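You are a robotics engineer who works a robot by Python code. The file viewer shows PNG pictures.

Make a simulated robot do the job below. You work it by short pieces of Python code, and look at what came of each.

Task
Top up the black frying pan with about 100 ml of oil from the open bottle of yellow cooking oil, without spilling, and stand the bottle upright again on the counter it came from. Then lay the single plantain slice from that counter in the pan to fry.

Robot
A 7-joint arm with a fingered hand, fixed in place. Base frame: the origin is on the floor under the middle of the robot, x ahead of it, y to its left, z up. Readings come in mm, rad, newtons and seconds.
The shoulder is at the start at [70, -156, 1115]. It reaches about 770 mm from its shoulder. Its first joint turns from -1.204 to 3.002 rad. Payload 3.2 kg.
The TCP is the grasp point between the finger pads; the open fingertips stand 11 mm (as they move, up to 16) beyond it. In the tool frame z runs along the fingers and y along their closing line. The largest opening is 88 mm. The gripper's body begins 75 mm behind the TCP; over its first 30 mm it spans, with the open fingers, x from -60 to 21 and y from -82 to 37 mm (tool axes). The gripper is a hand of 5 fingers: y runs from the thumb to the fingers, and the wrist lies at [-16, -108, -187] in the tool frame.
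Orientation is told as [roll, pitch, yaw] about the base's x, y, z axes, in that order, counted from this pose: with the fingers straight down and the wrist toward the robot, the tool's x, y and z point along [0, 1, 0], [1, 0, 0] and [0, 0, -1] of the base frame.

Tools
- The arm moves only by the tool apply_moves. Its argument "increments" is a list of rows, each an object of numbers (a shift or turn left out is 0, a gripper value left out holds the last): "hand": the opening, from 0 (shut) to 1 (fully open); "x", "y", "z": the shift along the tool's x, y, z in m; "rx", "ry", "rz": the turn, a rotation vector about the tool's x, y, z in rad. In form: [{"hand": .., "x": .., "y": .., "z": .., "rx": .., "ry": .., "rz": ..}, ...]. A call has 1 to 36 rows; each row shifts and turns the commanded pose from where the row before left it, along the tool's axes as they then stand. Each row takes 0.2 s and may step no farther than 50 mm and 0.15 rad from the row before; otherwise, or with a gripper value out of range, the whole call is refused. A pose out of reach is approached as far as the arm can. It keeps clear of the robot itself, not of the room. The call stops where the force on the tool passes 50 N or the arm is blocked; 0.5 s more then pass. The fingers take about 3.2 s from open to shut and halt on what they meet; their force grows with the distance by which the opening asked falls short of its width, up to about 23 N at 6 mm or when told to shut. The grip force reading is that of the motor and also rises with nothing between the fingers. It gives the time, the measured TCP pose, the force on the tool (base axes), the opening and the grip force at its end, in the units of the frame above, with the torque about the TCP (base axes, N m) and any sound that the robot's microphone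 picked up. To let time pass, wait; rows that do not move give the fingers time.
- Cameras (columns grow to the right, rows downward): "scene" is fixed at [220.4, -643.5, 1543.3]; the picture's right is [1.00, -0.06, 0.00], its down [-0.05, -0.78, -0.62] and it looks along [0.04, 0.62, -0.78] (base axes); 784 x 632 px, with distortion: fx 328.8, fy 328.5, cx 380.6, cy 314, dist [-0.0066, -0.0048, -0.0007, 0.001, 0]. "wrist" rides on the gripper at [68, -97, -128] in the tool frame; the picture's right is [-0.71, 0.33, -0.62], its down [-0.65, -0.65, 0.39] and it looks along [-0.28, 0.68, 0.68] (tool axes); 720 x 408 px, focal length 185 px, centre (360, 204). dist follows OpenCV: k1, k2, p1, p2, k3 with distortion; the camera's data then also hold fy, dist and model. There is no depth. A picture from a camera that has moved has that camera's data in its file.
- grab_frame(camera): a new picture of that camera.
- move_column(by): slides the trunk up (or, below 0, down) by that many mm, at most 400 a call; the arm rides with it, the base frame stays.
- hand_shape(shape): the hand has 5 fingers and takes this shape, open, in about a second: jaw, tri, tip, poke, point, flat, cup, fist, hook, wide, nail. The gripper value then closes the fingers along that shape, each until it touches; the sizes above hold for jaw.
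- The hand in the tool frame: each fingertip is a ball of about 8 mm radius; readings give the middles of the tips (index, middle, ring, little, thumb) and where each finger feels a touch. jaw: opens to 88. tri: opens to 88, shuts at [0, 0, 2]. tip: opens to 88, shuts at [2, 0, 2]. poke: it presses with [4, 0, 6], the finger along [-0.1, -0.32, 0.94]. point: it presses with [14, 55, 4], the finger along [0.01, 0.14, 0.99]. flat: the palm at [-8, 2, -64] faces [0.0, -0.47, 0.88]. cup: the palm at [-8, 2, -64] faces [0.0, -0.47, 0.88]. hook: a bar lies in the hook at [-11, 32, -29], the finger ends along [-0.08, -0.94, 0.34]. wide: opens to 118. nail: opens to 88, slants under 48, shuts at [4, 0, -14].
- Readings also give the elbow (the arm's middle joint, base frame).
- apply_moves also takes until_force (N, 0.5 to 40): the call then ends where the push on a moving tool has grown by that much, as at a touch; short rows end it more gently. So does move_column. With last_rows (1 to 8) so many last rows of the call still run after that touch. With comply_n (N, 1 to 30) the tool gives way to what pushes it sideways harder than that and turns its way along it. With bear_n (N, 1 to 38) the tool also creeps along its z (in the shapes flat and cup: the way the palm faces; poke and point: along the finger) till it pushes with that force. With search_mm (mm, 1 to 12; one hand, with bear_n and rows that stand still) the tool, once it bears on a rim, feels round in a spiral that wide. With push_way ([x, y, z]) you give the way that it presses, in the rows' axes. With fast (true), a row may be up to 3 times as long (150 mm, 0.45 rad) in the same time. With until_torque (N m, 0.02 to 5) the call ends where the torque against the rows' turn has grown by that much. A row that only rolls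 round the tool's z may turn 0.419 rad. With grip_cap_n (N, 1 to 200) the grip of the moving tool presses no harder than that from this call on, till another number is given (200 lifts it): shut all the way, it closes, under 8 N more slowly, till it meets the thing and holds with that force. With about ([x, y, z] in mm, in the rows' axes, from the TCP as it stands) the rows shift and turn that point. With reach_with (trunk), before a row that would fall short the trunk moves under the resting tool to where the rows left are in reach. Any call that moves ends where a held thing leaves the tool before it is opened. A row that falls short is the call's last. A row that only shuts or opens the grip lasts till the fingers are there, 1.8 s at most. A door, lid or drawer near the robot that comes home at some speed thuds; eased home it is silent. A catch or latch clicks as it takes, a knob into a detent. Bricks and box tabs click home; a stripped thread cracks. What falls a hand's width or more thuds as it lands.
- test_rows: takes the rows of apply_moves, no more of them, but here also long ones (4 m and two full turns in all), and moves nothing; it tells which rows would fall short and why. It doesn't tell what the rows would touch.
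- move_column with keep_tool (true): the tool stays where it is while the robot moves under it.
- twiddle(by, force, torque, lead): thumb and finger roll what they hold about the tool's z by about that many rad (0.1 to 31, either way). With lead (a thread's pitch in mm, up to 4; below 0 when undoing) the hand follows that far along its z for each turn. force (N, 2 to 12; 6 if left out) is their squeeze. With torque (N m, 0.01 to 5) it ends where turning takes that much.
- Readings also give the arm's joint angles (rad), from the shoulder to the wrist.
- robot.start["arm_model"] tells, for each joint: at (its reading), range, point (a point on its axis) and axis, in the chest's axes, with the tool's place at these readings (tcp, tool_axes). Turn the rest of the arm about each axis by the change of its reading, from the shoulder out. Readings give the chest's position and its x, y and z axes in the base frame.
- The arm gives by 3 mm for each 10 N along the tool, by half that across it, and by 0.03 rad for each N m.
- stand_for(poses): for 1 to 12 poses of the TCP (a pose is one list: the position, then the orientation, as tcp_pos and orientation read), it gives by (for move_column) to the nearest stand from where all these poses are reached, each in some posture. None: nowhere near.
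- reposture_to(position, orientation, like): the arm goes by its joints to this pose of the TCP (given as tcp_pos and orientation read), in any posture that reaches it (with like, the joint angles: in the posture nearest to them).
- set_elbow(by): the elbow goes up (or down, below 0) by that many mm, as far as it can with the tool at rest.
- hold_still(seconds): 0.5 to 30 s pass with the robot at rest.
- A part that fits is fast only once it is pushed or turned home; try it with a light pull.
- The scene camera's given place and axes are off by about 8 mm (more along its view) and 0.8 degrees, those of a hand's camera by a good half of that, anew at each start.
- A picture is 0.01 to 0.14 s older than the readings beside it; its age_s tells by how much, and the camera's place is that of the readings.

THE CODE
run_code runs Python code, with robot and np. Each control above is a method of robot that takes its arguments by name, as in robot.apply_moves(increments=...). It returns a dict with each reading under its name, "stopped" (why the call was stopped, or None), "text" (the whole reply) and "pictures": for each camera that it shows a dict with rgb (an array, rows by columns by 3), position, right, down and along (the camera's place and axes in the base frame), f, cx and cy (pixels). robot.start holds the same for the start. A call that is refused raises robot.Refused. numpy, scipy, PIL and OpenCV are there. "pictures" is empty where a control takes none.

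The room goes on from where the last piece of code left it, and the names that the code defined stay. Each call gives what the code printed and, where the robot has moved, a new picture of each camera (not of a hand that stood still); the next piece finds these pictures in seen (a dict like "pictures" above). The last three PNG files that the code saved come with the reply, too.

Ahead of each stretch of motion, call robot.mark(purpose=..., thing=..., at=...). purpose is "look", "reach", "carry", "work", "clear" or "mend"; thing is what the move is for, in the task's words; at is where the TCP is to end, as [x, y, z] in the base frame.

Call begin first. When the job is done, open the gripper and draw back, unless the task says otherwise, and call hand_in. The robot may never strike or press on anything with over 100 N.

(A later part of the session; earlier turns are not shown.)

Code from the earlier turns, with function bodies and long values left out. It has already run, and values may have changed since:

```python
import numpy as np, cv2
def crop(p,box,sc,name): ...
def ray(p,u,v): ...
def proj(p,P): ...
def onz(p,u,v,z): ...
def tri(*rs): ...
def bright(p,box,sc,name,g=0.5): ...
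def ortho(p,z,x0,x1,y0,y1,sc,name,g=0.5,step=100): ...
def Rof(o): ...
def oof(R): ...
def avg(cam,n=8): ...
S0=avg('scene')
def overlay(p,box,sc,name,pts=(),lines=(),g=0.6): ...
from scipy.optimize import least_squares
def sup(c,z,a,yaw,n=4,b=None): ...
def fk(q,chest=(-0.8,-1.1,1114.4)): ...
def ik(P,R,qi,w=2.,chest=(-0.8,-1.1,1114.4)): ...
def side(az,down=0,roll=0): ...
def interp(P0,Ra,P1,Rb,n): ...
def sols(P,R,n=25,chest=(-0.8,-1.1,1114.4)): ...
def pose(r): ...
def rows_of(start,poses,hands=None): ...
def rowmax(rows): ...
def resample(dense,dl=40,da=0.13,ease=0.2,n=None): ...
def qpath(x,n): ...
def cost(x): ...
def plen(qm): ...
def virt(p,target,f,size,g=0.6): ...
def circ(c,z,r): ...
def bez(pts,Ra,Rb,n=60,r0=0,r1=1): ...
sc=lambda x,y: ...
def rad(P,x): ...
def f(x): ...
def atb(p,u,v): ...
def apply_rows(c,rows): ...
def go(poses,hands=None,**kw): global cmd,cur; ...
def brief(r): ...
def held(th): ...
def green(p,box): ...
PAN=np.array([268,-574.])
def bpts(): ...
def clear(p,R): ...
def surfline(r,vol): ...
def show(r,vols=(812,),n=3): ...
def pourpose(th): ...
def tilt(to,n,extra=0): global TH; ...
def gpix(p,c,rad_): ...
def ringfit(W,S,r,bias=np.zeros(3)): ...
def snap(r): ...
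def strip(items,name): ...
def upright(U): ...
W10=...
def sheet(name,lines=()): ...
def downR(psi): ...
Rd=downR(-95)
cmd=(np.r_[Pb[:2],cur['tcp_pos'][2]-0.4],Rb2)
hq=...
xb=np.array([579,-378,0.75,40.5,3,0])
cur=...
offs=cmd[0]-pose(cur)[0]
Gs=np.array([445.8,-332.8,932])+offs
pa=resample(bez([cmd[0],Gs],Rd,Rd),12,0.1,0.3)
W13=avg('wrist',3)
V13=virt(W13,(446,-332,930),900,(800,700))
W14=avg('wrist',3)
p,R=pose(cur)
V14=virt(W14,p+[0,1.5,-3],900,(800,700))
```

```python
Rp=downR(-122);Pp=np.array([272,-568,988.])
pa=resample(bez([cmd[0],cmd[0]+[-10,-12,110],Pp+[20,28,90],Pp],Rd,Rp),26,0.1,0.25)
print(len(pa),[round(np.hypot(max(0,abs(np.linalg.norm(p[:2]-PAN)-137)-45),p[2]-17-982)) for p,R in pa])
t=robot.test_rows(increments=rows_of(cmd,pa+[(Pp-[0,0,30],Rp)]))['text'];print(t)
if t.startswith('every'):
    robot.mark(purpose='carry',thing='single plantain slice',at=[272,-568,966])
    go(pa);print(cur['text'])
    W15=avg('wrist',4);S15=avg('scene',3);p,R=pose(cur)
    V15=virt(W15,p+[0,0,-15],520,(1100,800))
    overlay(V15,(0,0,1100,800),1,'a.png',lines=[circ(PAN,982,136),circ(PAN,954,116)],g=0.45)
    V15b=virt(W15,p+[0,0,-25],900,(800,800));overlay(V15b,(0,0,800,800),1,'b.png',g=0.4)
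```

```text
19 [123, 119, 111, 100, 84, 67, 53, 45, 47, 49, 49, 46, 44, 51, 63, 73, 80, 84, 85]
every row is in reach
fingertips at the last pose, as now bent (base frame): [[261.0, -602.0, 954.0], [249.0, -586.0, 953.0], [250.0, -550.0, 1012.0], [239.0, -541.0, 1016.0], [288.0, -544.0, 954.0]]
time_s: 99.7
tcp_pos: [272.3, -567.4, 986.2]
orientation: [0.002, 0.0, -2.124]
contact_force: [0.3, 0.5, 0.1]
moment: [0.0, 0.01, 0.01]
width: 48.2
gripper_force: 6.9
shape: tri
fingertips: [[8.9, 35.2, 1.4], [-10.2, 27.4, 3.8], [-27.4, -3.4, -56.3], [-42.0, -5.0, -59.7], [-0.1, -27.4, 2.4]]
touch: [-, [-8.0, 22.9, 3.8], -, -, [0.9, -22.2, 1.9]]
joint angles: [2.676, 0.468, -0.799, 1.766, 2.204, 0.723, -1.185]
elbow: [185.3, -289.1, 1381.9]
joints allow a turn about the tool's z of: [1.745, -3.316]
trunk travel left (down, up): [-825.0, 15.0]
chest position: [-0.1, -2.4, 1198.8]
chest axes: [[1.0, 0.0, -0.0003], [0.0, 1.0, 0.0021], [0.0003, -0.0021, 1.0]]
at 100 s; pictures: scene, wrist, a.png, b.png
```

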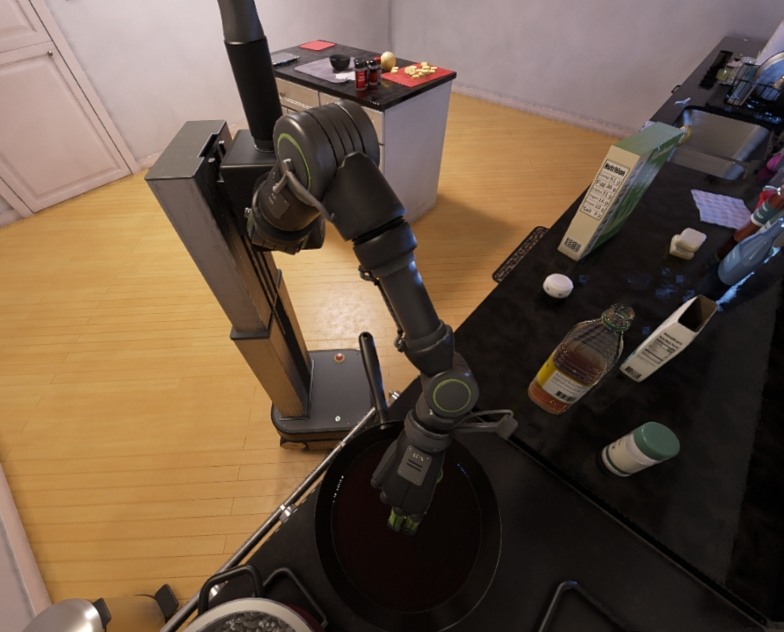

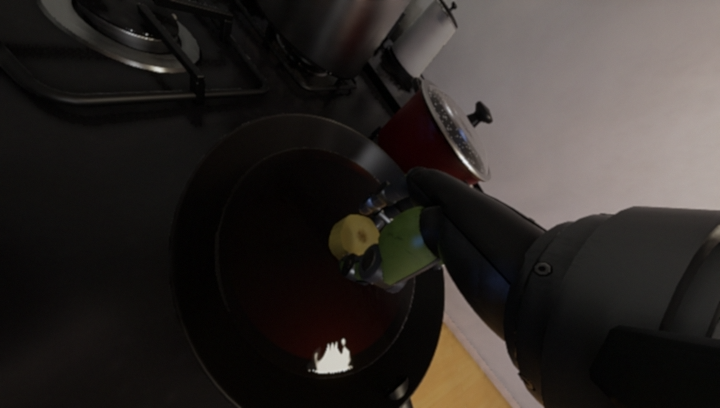

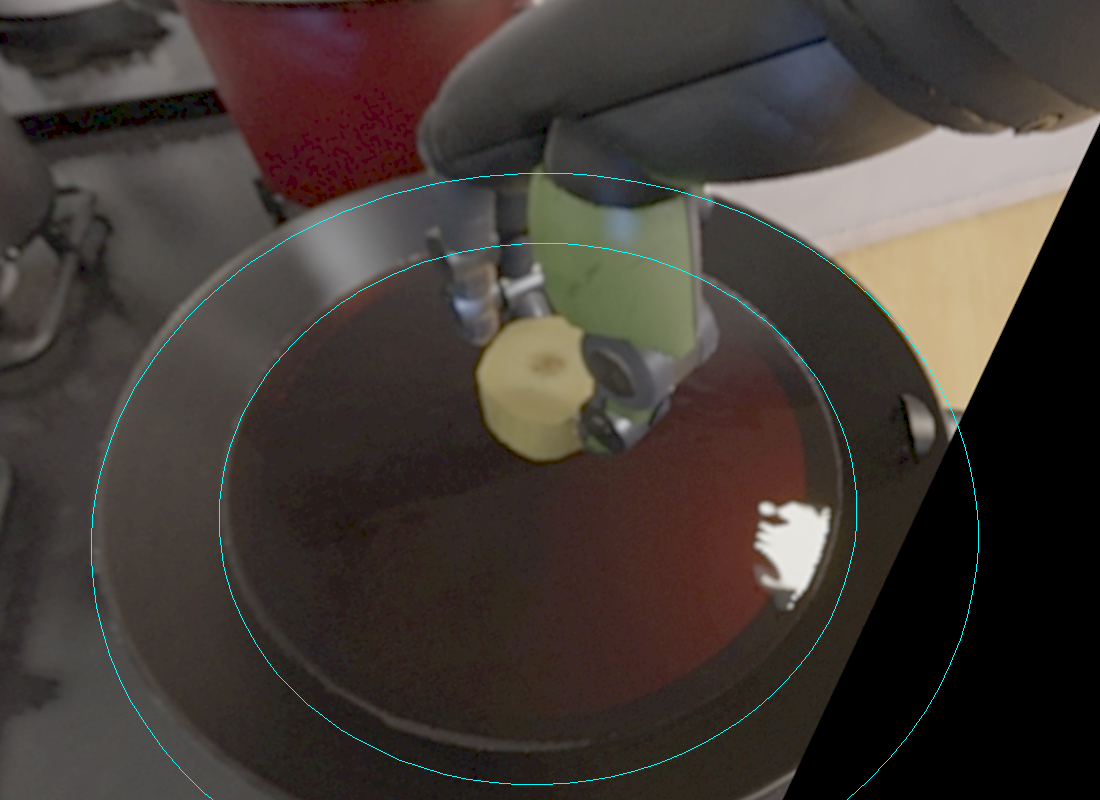

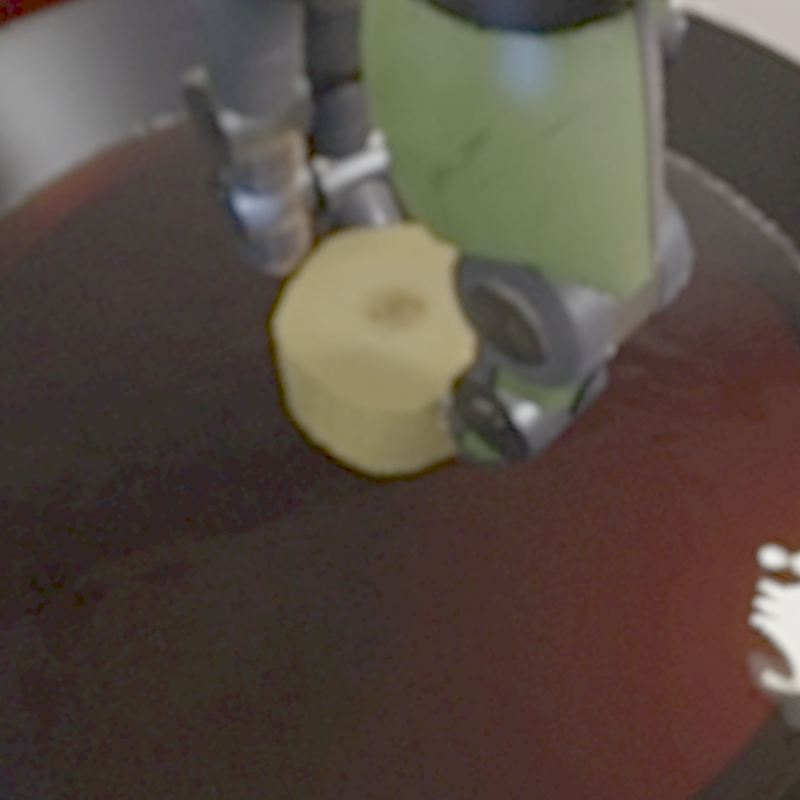

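```python
Vp10=virt(W10,(268,-574,960),1600,(1100,450))
pts15=[(228,500),(250,600),(330,690),(400,725),(500,746),(580,744),(720,690),(820,565),(841,480),(820,380),(780,325),(710,277),(410,260),(330,300),(260,390)]
pts10=[(550,138),(400,148),(250,182),(160,245),(750,157),(880,205),(925,245)]
def f(x,use):
    out=[(x[3]-115.8*(1543-x[2])/591)*3]
    for V,pp in use:
        for u,v in pp: out.append((np.linalg.norm(onz(V,u,v,x[2])[:2]-x[:2])-x[3])*abs(ray(V,u,v)[1][2]))
    return out
for use in ([(V15,pts15)],[(V15,pts15),(Vp10,pts10)]):
    o_=least_squares(f,[268,-574,952,116],args=(use,));print(o_.x,np.abs(o_.fun).max())
```

```text
[ 261.677 -577.577  954.126  115.364] 1.9724716823398984
[ 261.514 -578.038  952.784  115.754] 2.2657175470569344
at 100 s; pictures: none, as the robot has not moved
```

```python
dz=cur['tcp_pos'][2]-967.3
go(resample(bez([cmd[0],cmd[0]-[0,0,dz]],Rp,Rp),4,0.1,0.3),until_force=3);brief(cur)
W16=avg('wrist',3);p,R=pose(cur)
V16=virt(W16,p+[0,0,-10],1400,(900,800));overlay(V16,(0,0,900,800),1,'b.png',g=0.4)
```

```text
{'stopped': None, 'time_s': 101.4, 'tcp_pos': [272.1, -567.3, 968.0], 'orientation': [-0.001, 0.0, -2.133], 'contact_force': [-0.3, 0.5, -0.6], 'moment': [0.01, -0.02, 0.01], 'width': 48.2, 'gripper_force': 6.3, 'touch': [None, [-8.6, 23.3, 3.4], None, None, [1.3, -22.2, 2.4]], 'elbow': [190.9, -290.8, 1371.7], 'joint angles': [2.623, 0.496, -0.782, 1.754, 2.19, 0.698, -1.143]} []
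at 102 s; pictures: scene, wrist, b.png
```

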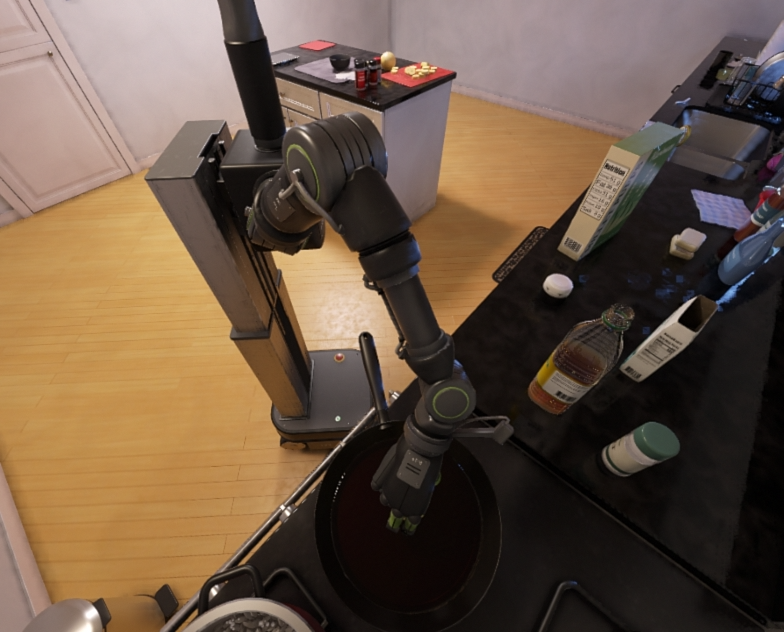

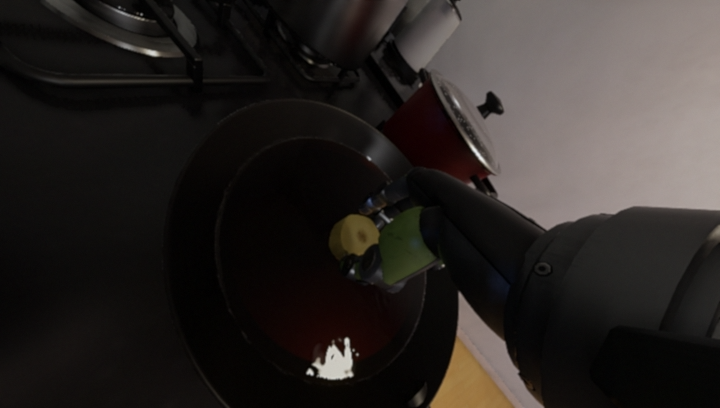

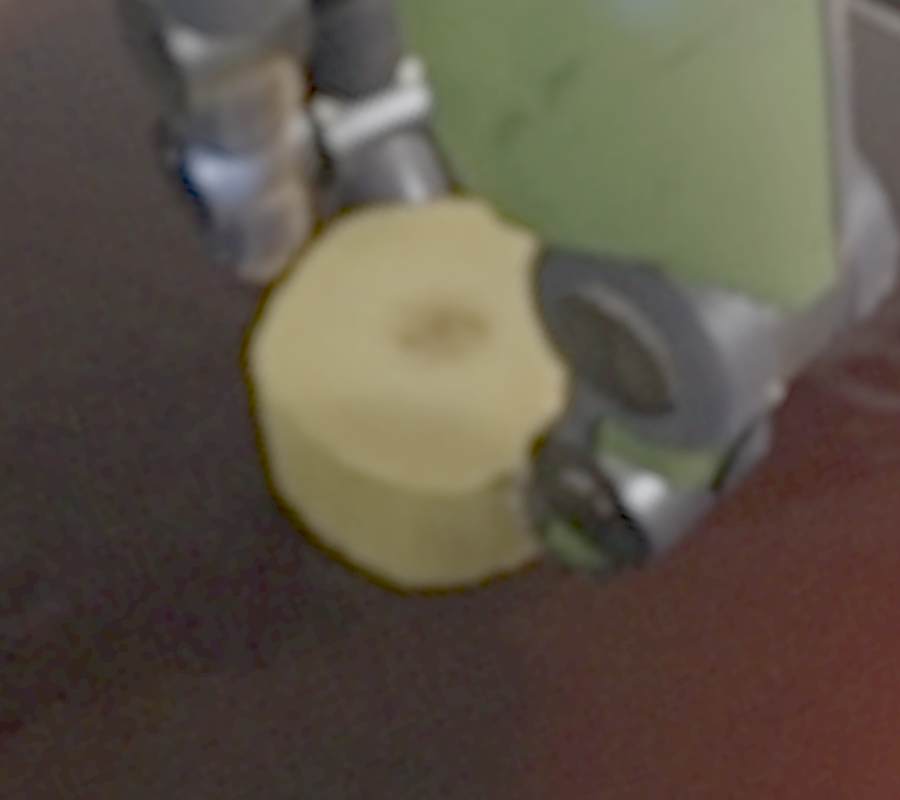

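```python
go([(cmd[0]-[0,0,d],Rp) for d in (1.3,2.7,4)],until_force=3);brief(cur)
W17=avg('wrist',3);p,R=pose(cur)
V17=virt(W17,p+[0,0,-10],1400,(900,800));overlay(V17,(0,0,900,800),1,'b.png',g=0.4)
```

```text
{'stopped': None, 'time_s': 106.4, 'tcp_pos': [271.0, -568.2, 963.3], 'orientation': [0.0, 0.0, -2.133], 'contact_force': [-0.4, -0.5, -0.2], 'moment': [-0.02, 0.01, -0.03], 'width': 47.3, 'gripper_force': 7.5, 'touch': [None, [-8.2, 21.0, 3.9], None, None, [1.2, -22.6, 3.3]], 'elbow': [193.8, -292.7, 1369.5], 'joint angles': [2.609, 0.501, -0.778, 1.751, 2.185, 0.689, -1.133]} []
at 107 s; pictures: scene, wrist, b.png
```

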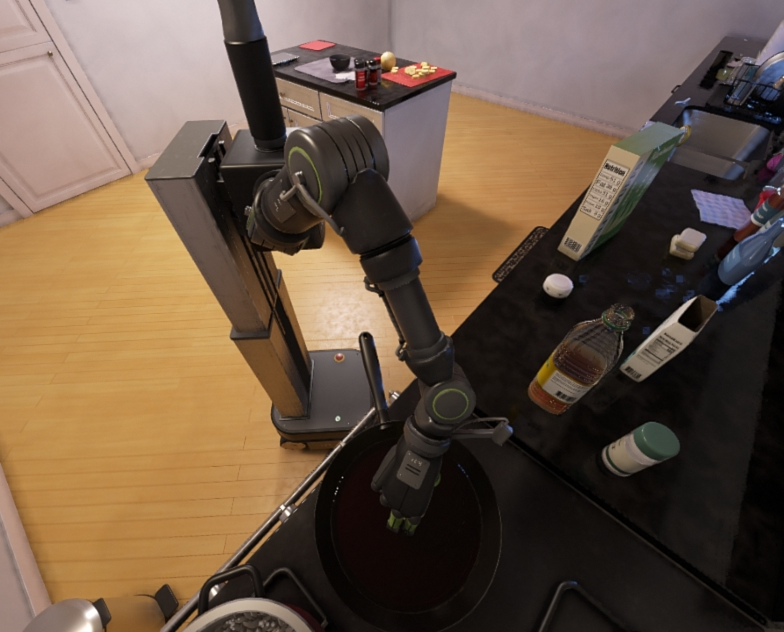

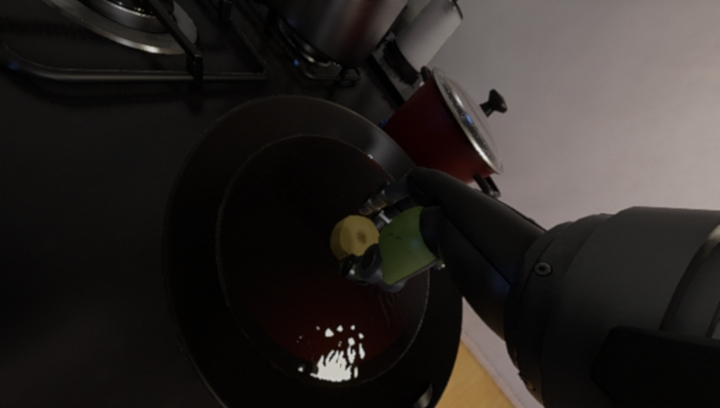

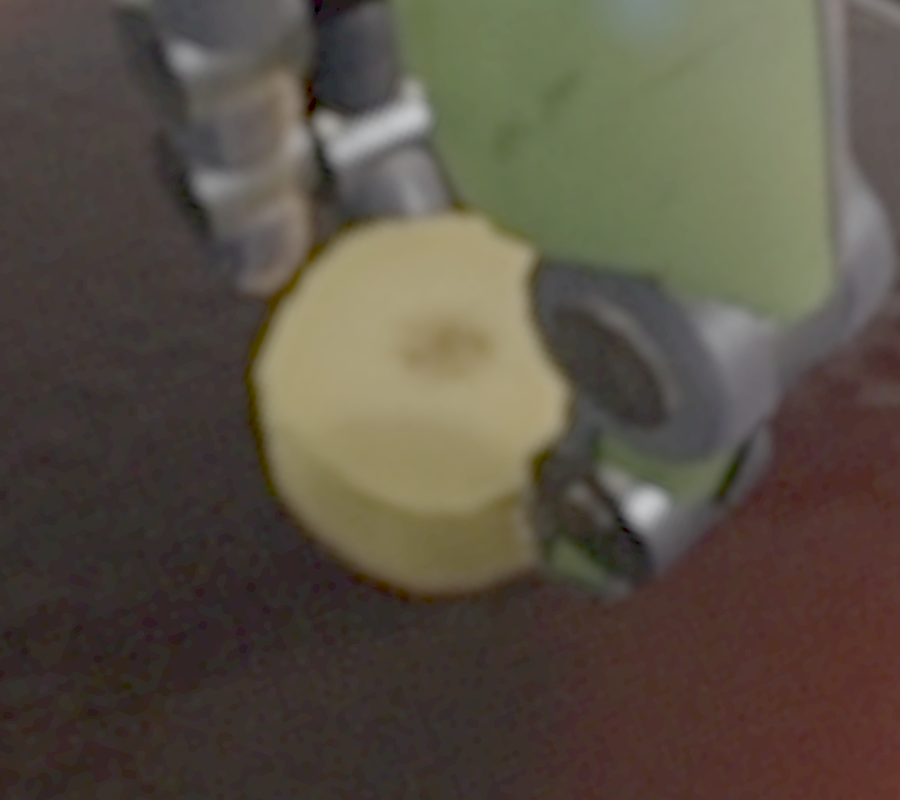

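```python
Pe=np.array([350,-390,1130.]);Re=downR(-112)
pa=resample(bez([cmd[0],cmd[0]+[0,0,120],Pe],Rp,Re),30,0.1,0.3)
t=robot.test_rows(increments=rows_of(cmd,pa))['text'];print(t,min(rad(hq@R.T+p,xb).min() for p,R in pa))
robot.mark(purpose='clear',thing='single plantain slice',at=[float(v) for v in Pe])
go([cmd]*3+pa,[0.64,0.74,0.74]+list(np.linspace(0.78,1,len(pa))));print(cur['text'])
S18=avg('scene',5);W18=avg('wrist',4)
overlay(S18,(290,270,720,632),3,'a.png',g=0.5);overlay(S0,(290,270,720,632),3,'b.png',g=0.5)
```

```text
every row is in reach
fingertips at the last pose, as now bent (base frame): [[345.0, -425.0, 1126.0], [330.0, -411.0, 1124.0], [325.0, -376.0, 1184.0], [313.0, -369.0, 1188.0], [362.0, -363.0, 1126.0]] 87.64916184468177
time_s: 115.3
tcp_pos: [349.6, -389.4, 1128.6]
orientation: [0.003, 0.004, -1.954]
contact_force: [0.2, 0.0, 0.2]
moment: [0.0, 0.01, -0.03]
width: 87.8
gripper_force: 0.1
shape: tri
fingertips: [[10.7, 50.0, -0.5], [-9.4, 51.9, 2.6], [-28.3, -4.8, -48.5], [-42.0, -6.6, -52.6], [0.2, -52.3, 1.4]]
joint angles: [2.962, -0.138, -0.49, 1.993, 2.632, 1.052, -1.393]
elbow: [141.2, -136.6, 1437.6]
joints allow a turn about the tool's z of: [2.443, -0.175]
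trunk travel left (down, up): [-825.0, 15.0]
chest position: [0.3, -1.6, 1200.8]
chest axes: [[1.0, 0.0, -0.0002], [0.0, 1.0, 0.0012], [0.0002, -0.0012, 1.0]]
at 116 s; pictures: scene, wrist, a.png, b.png
```

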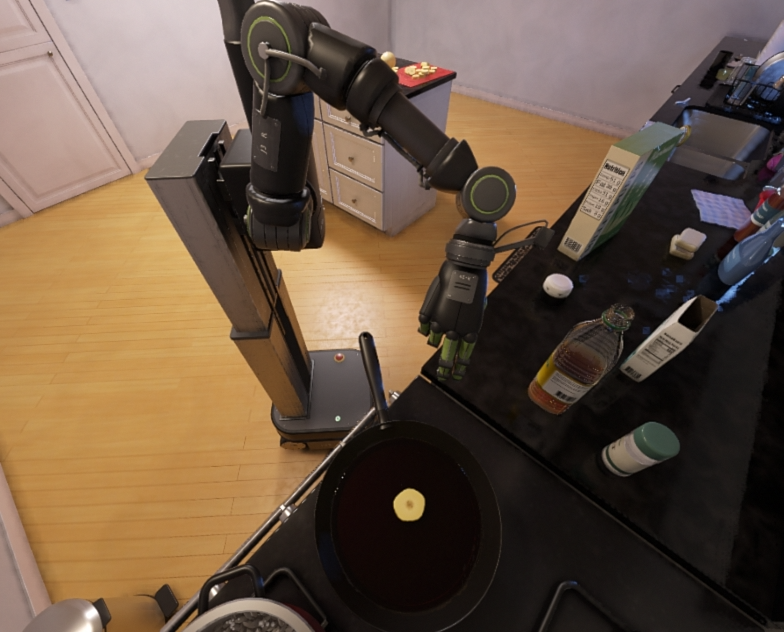

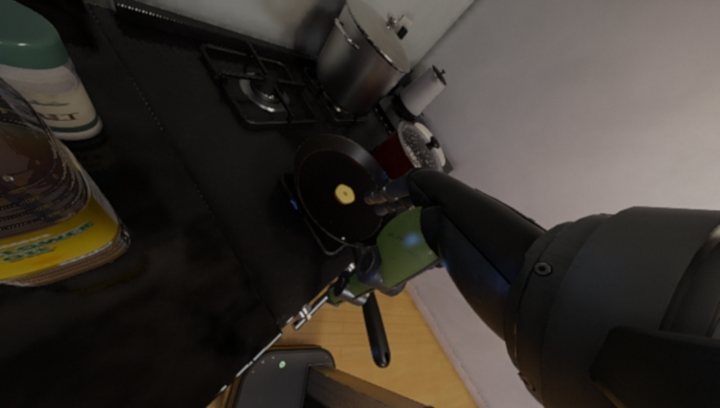

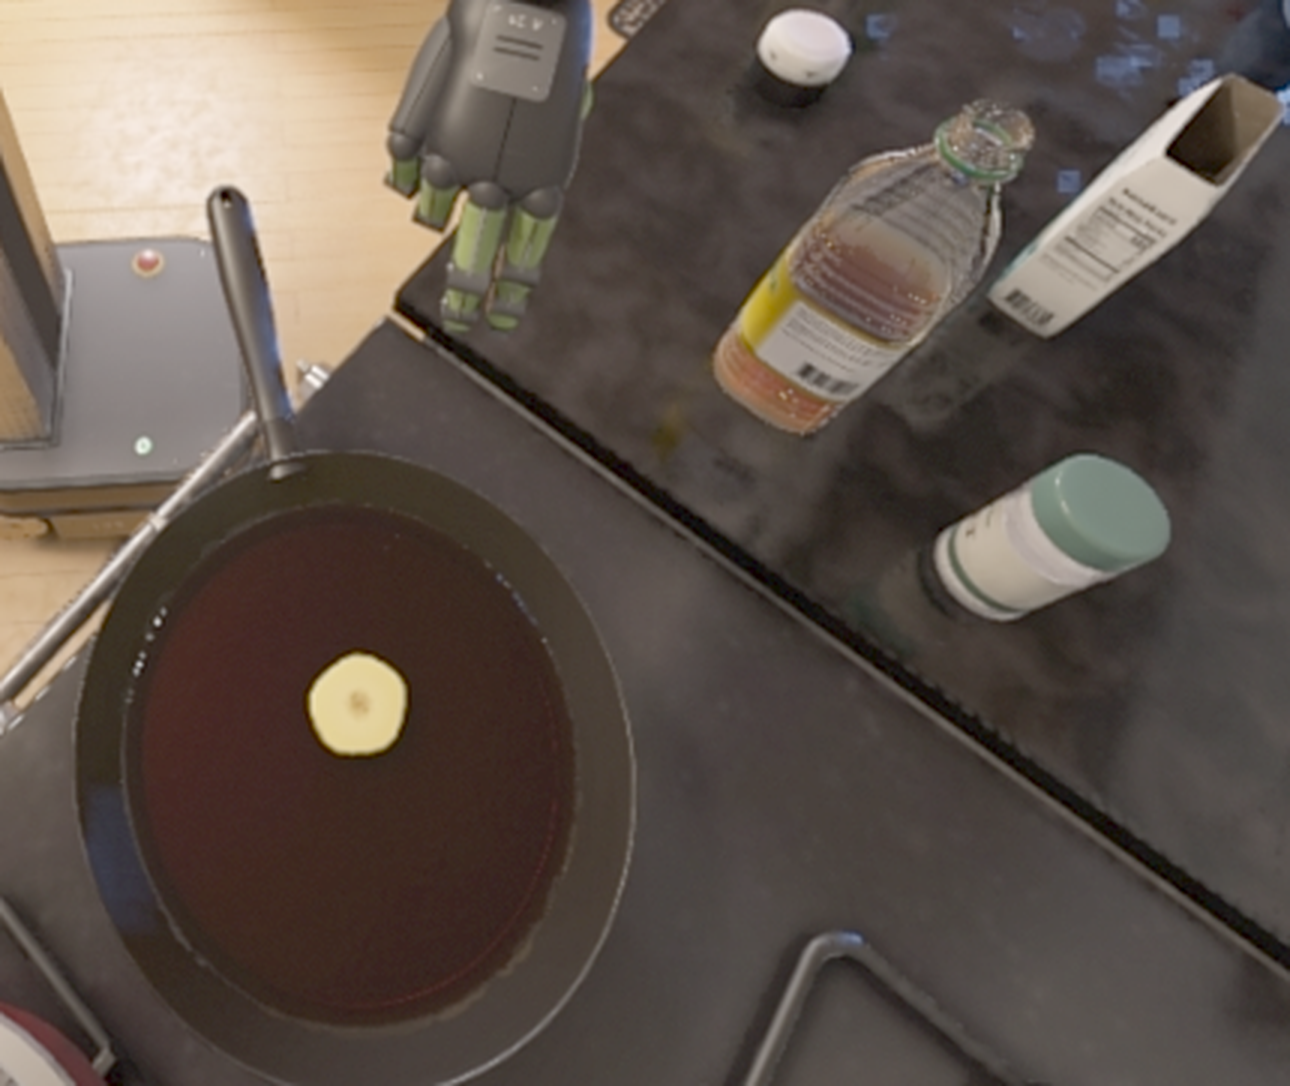

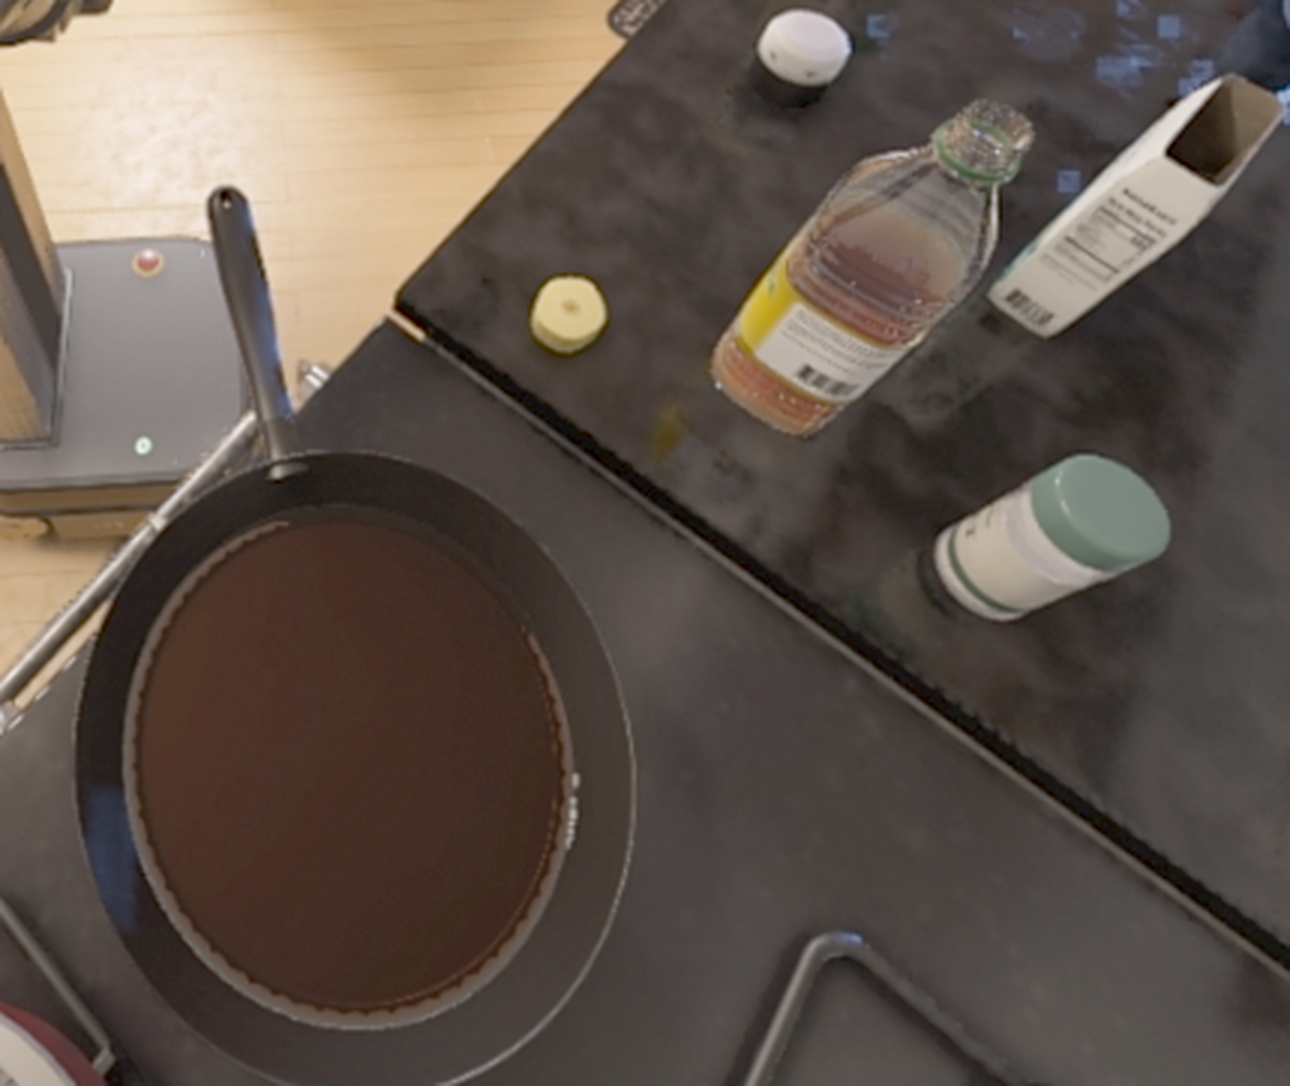

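Request:
hand_in()

```text
Handed in.
```

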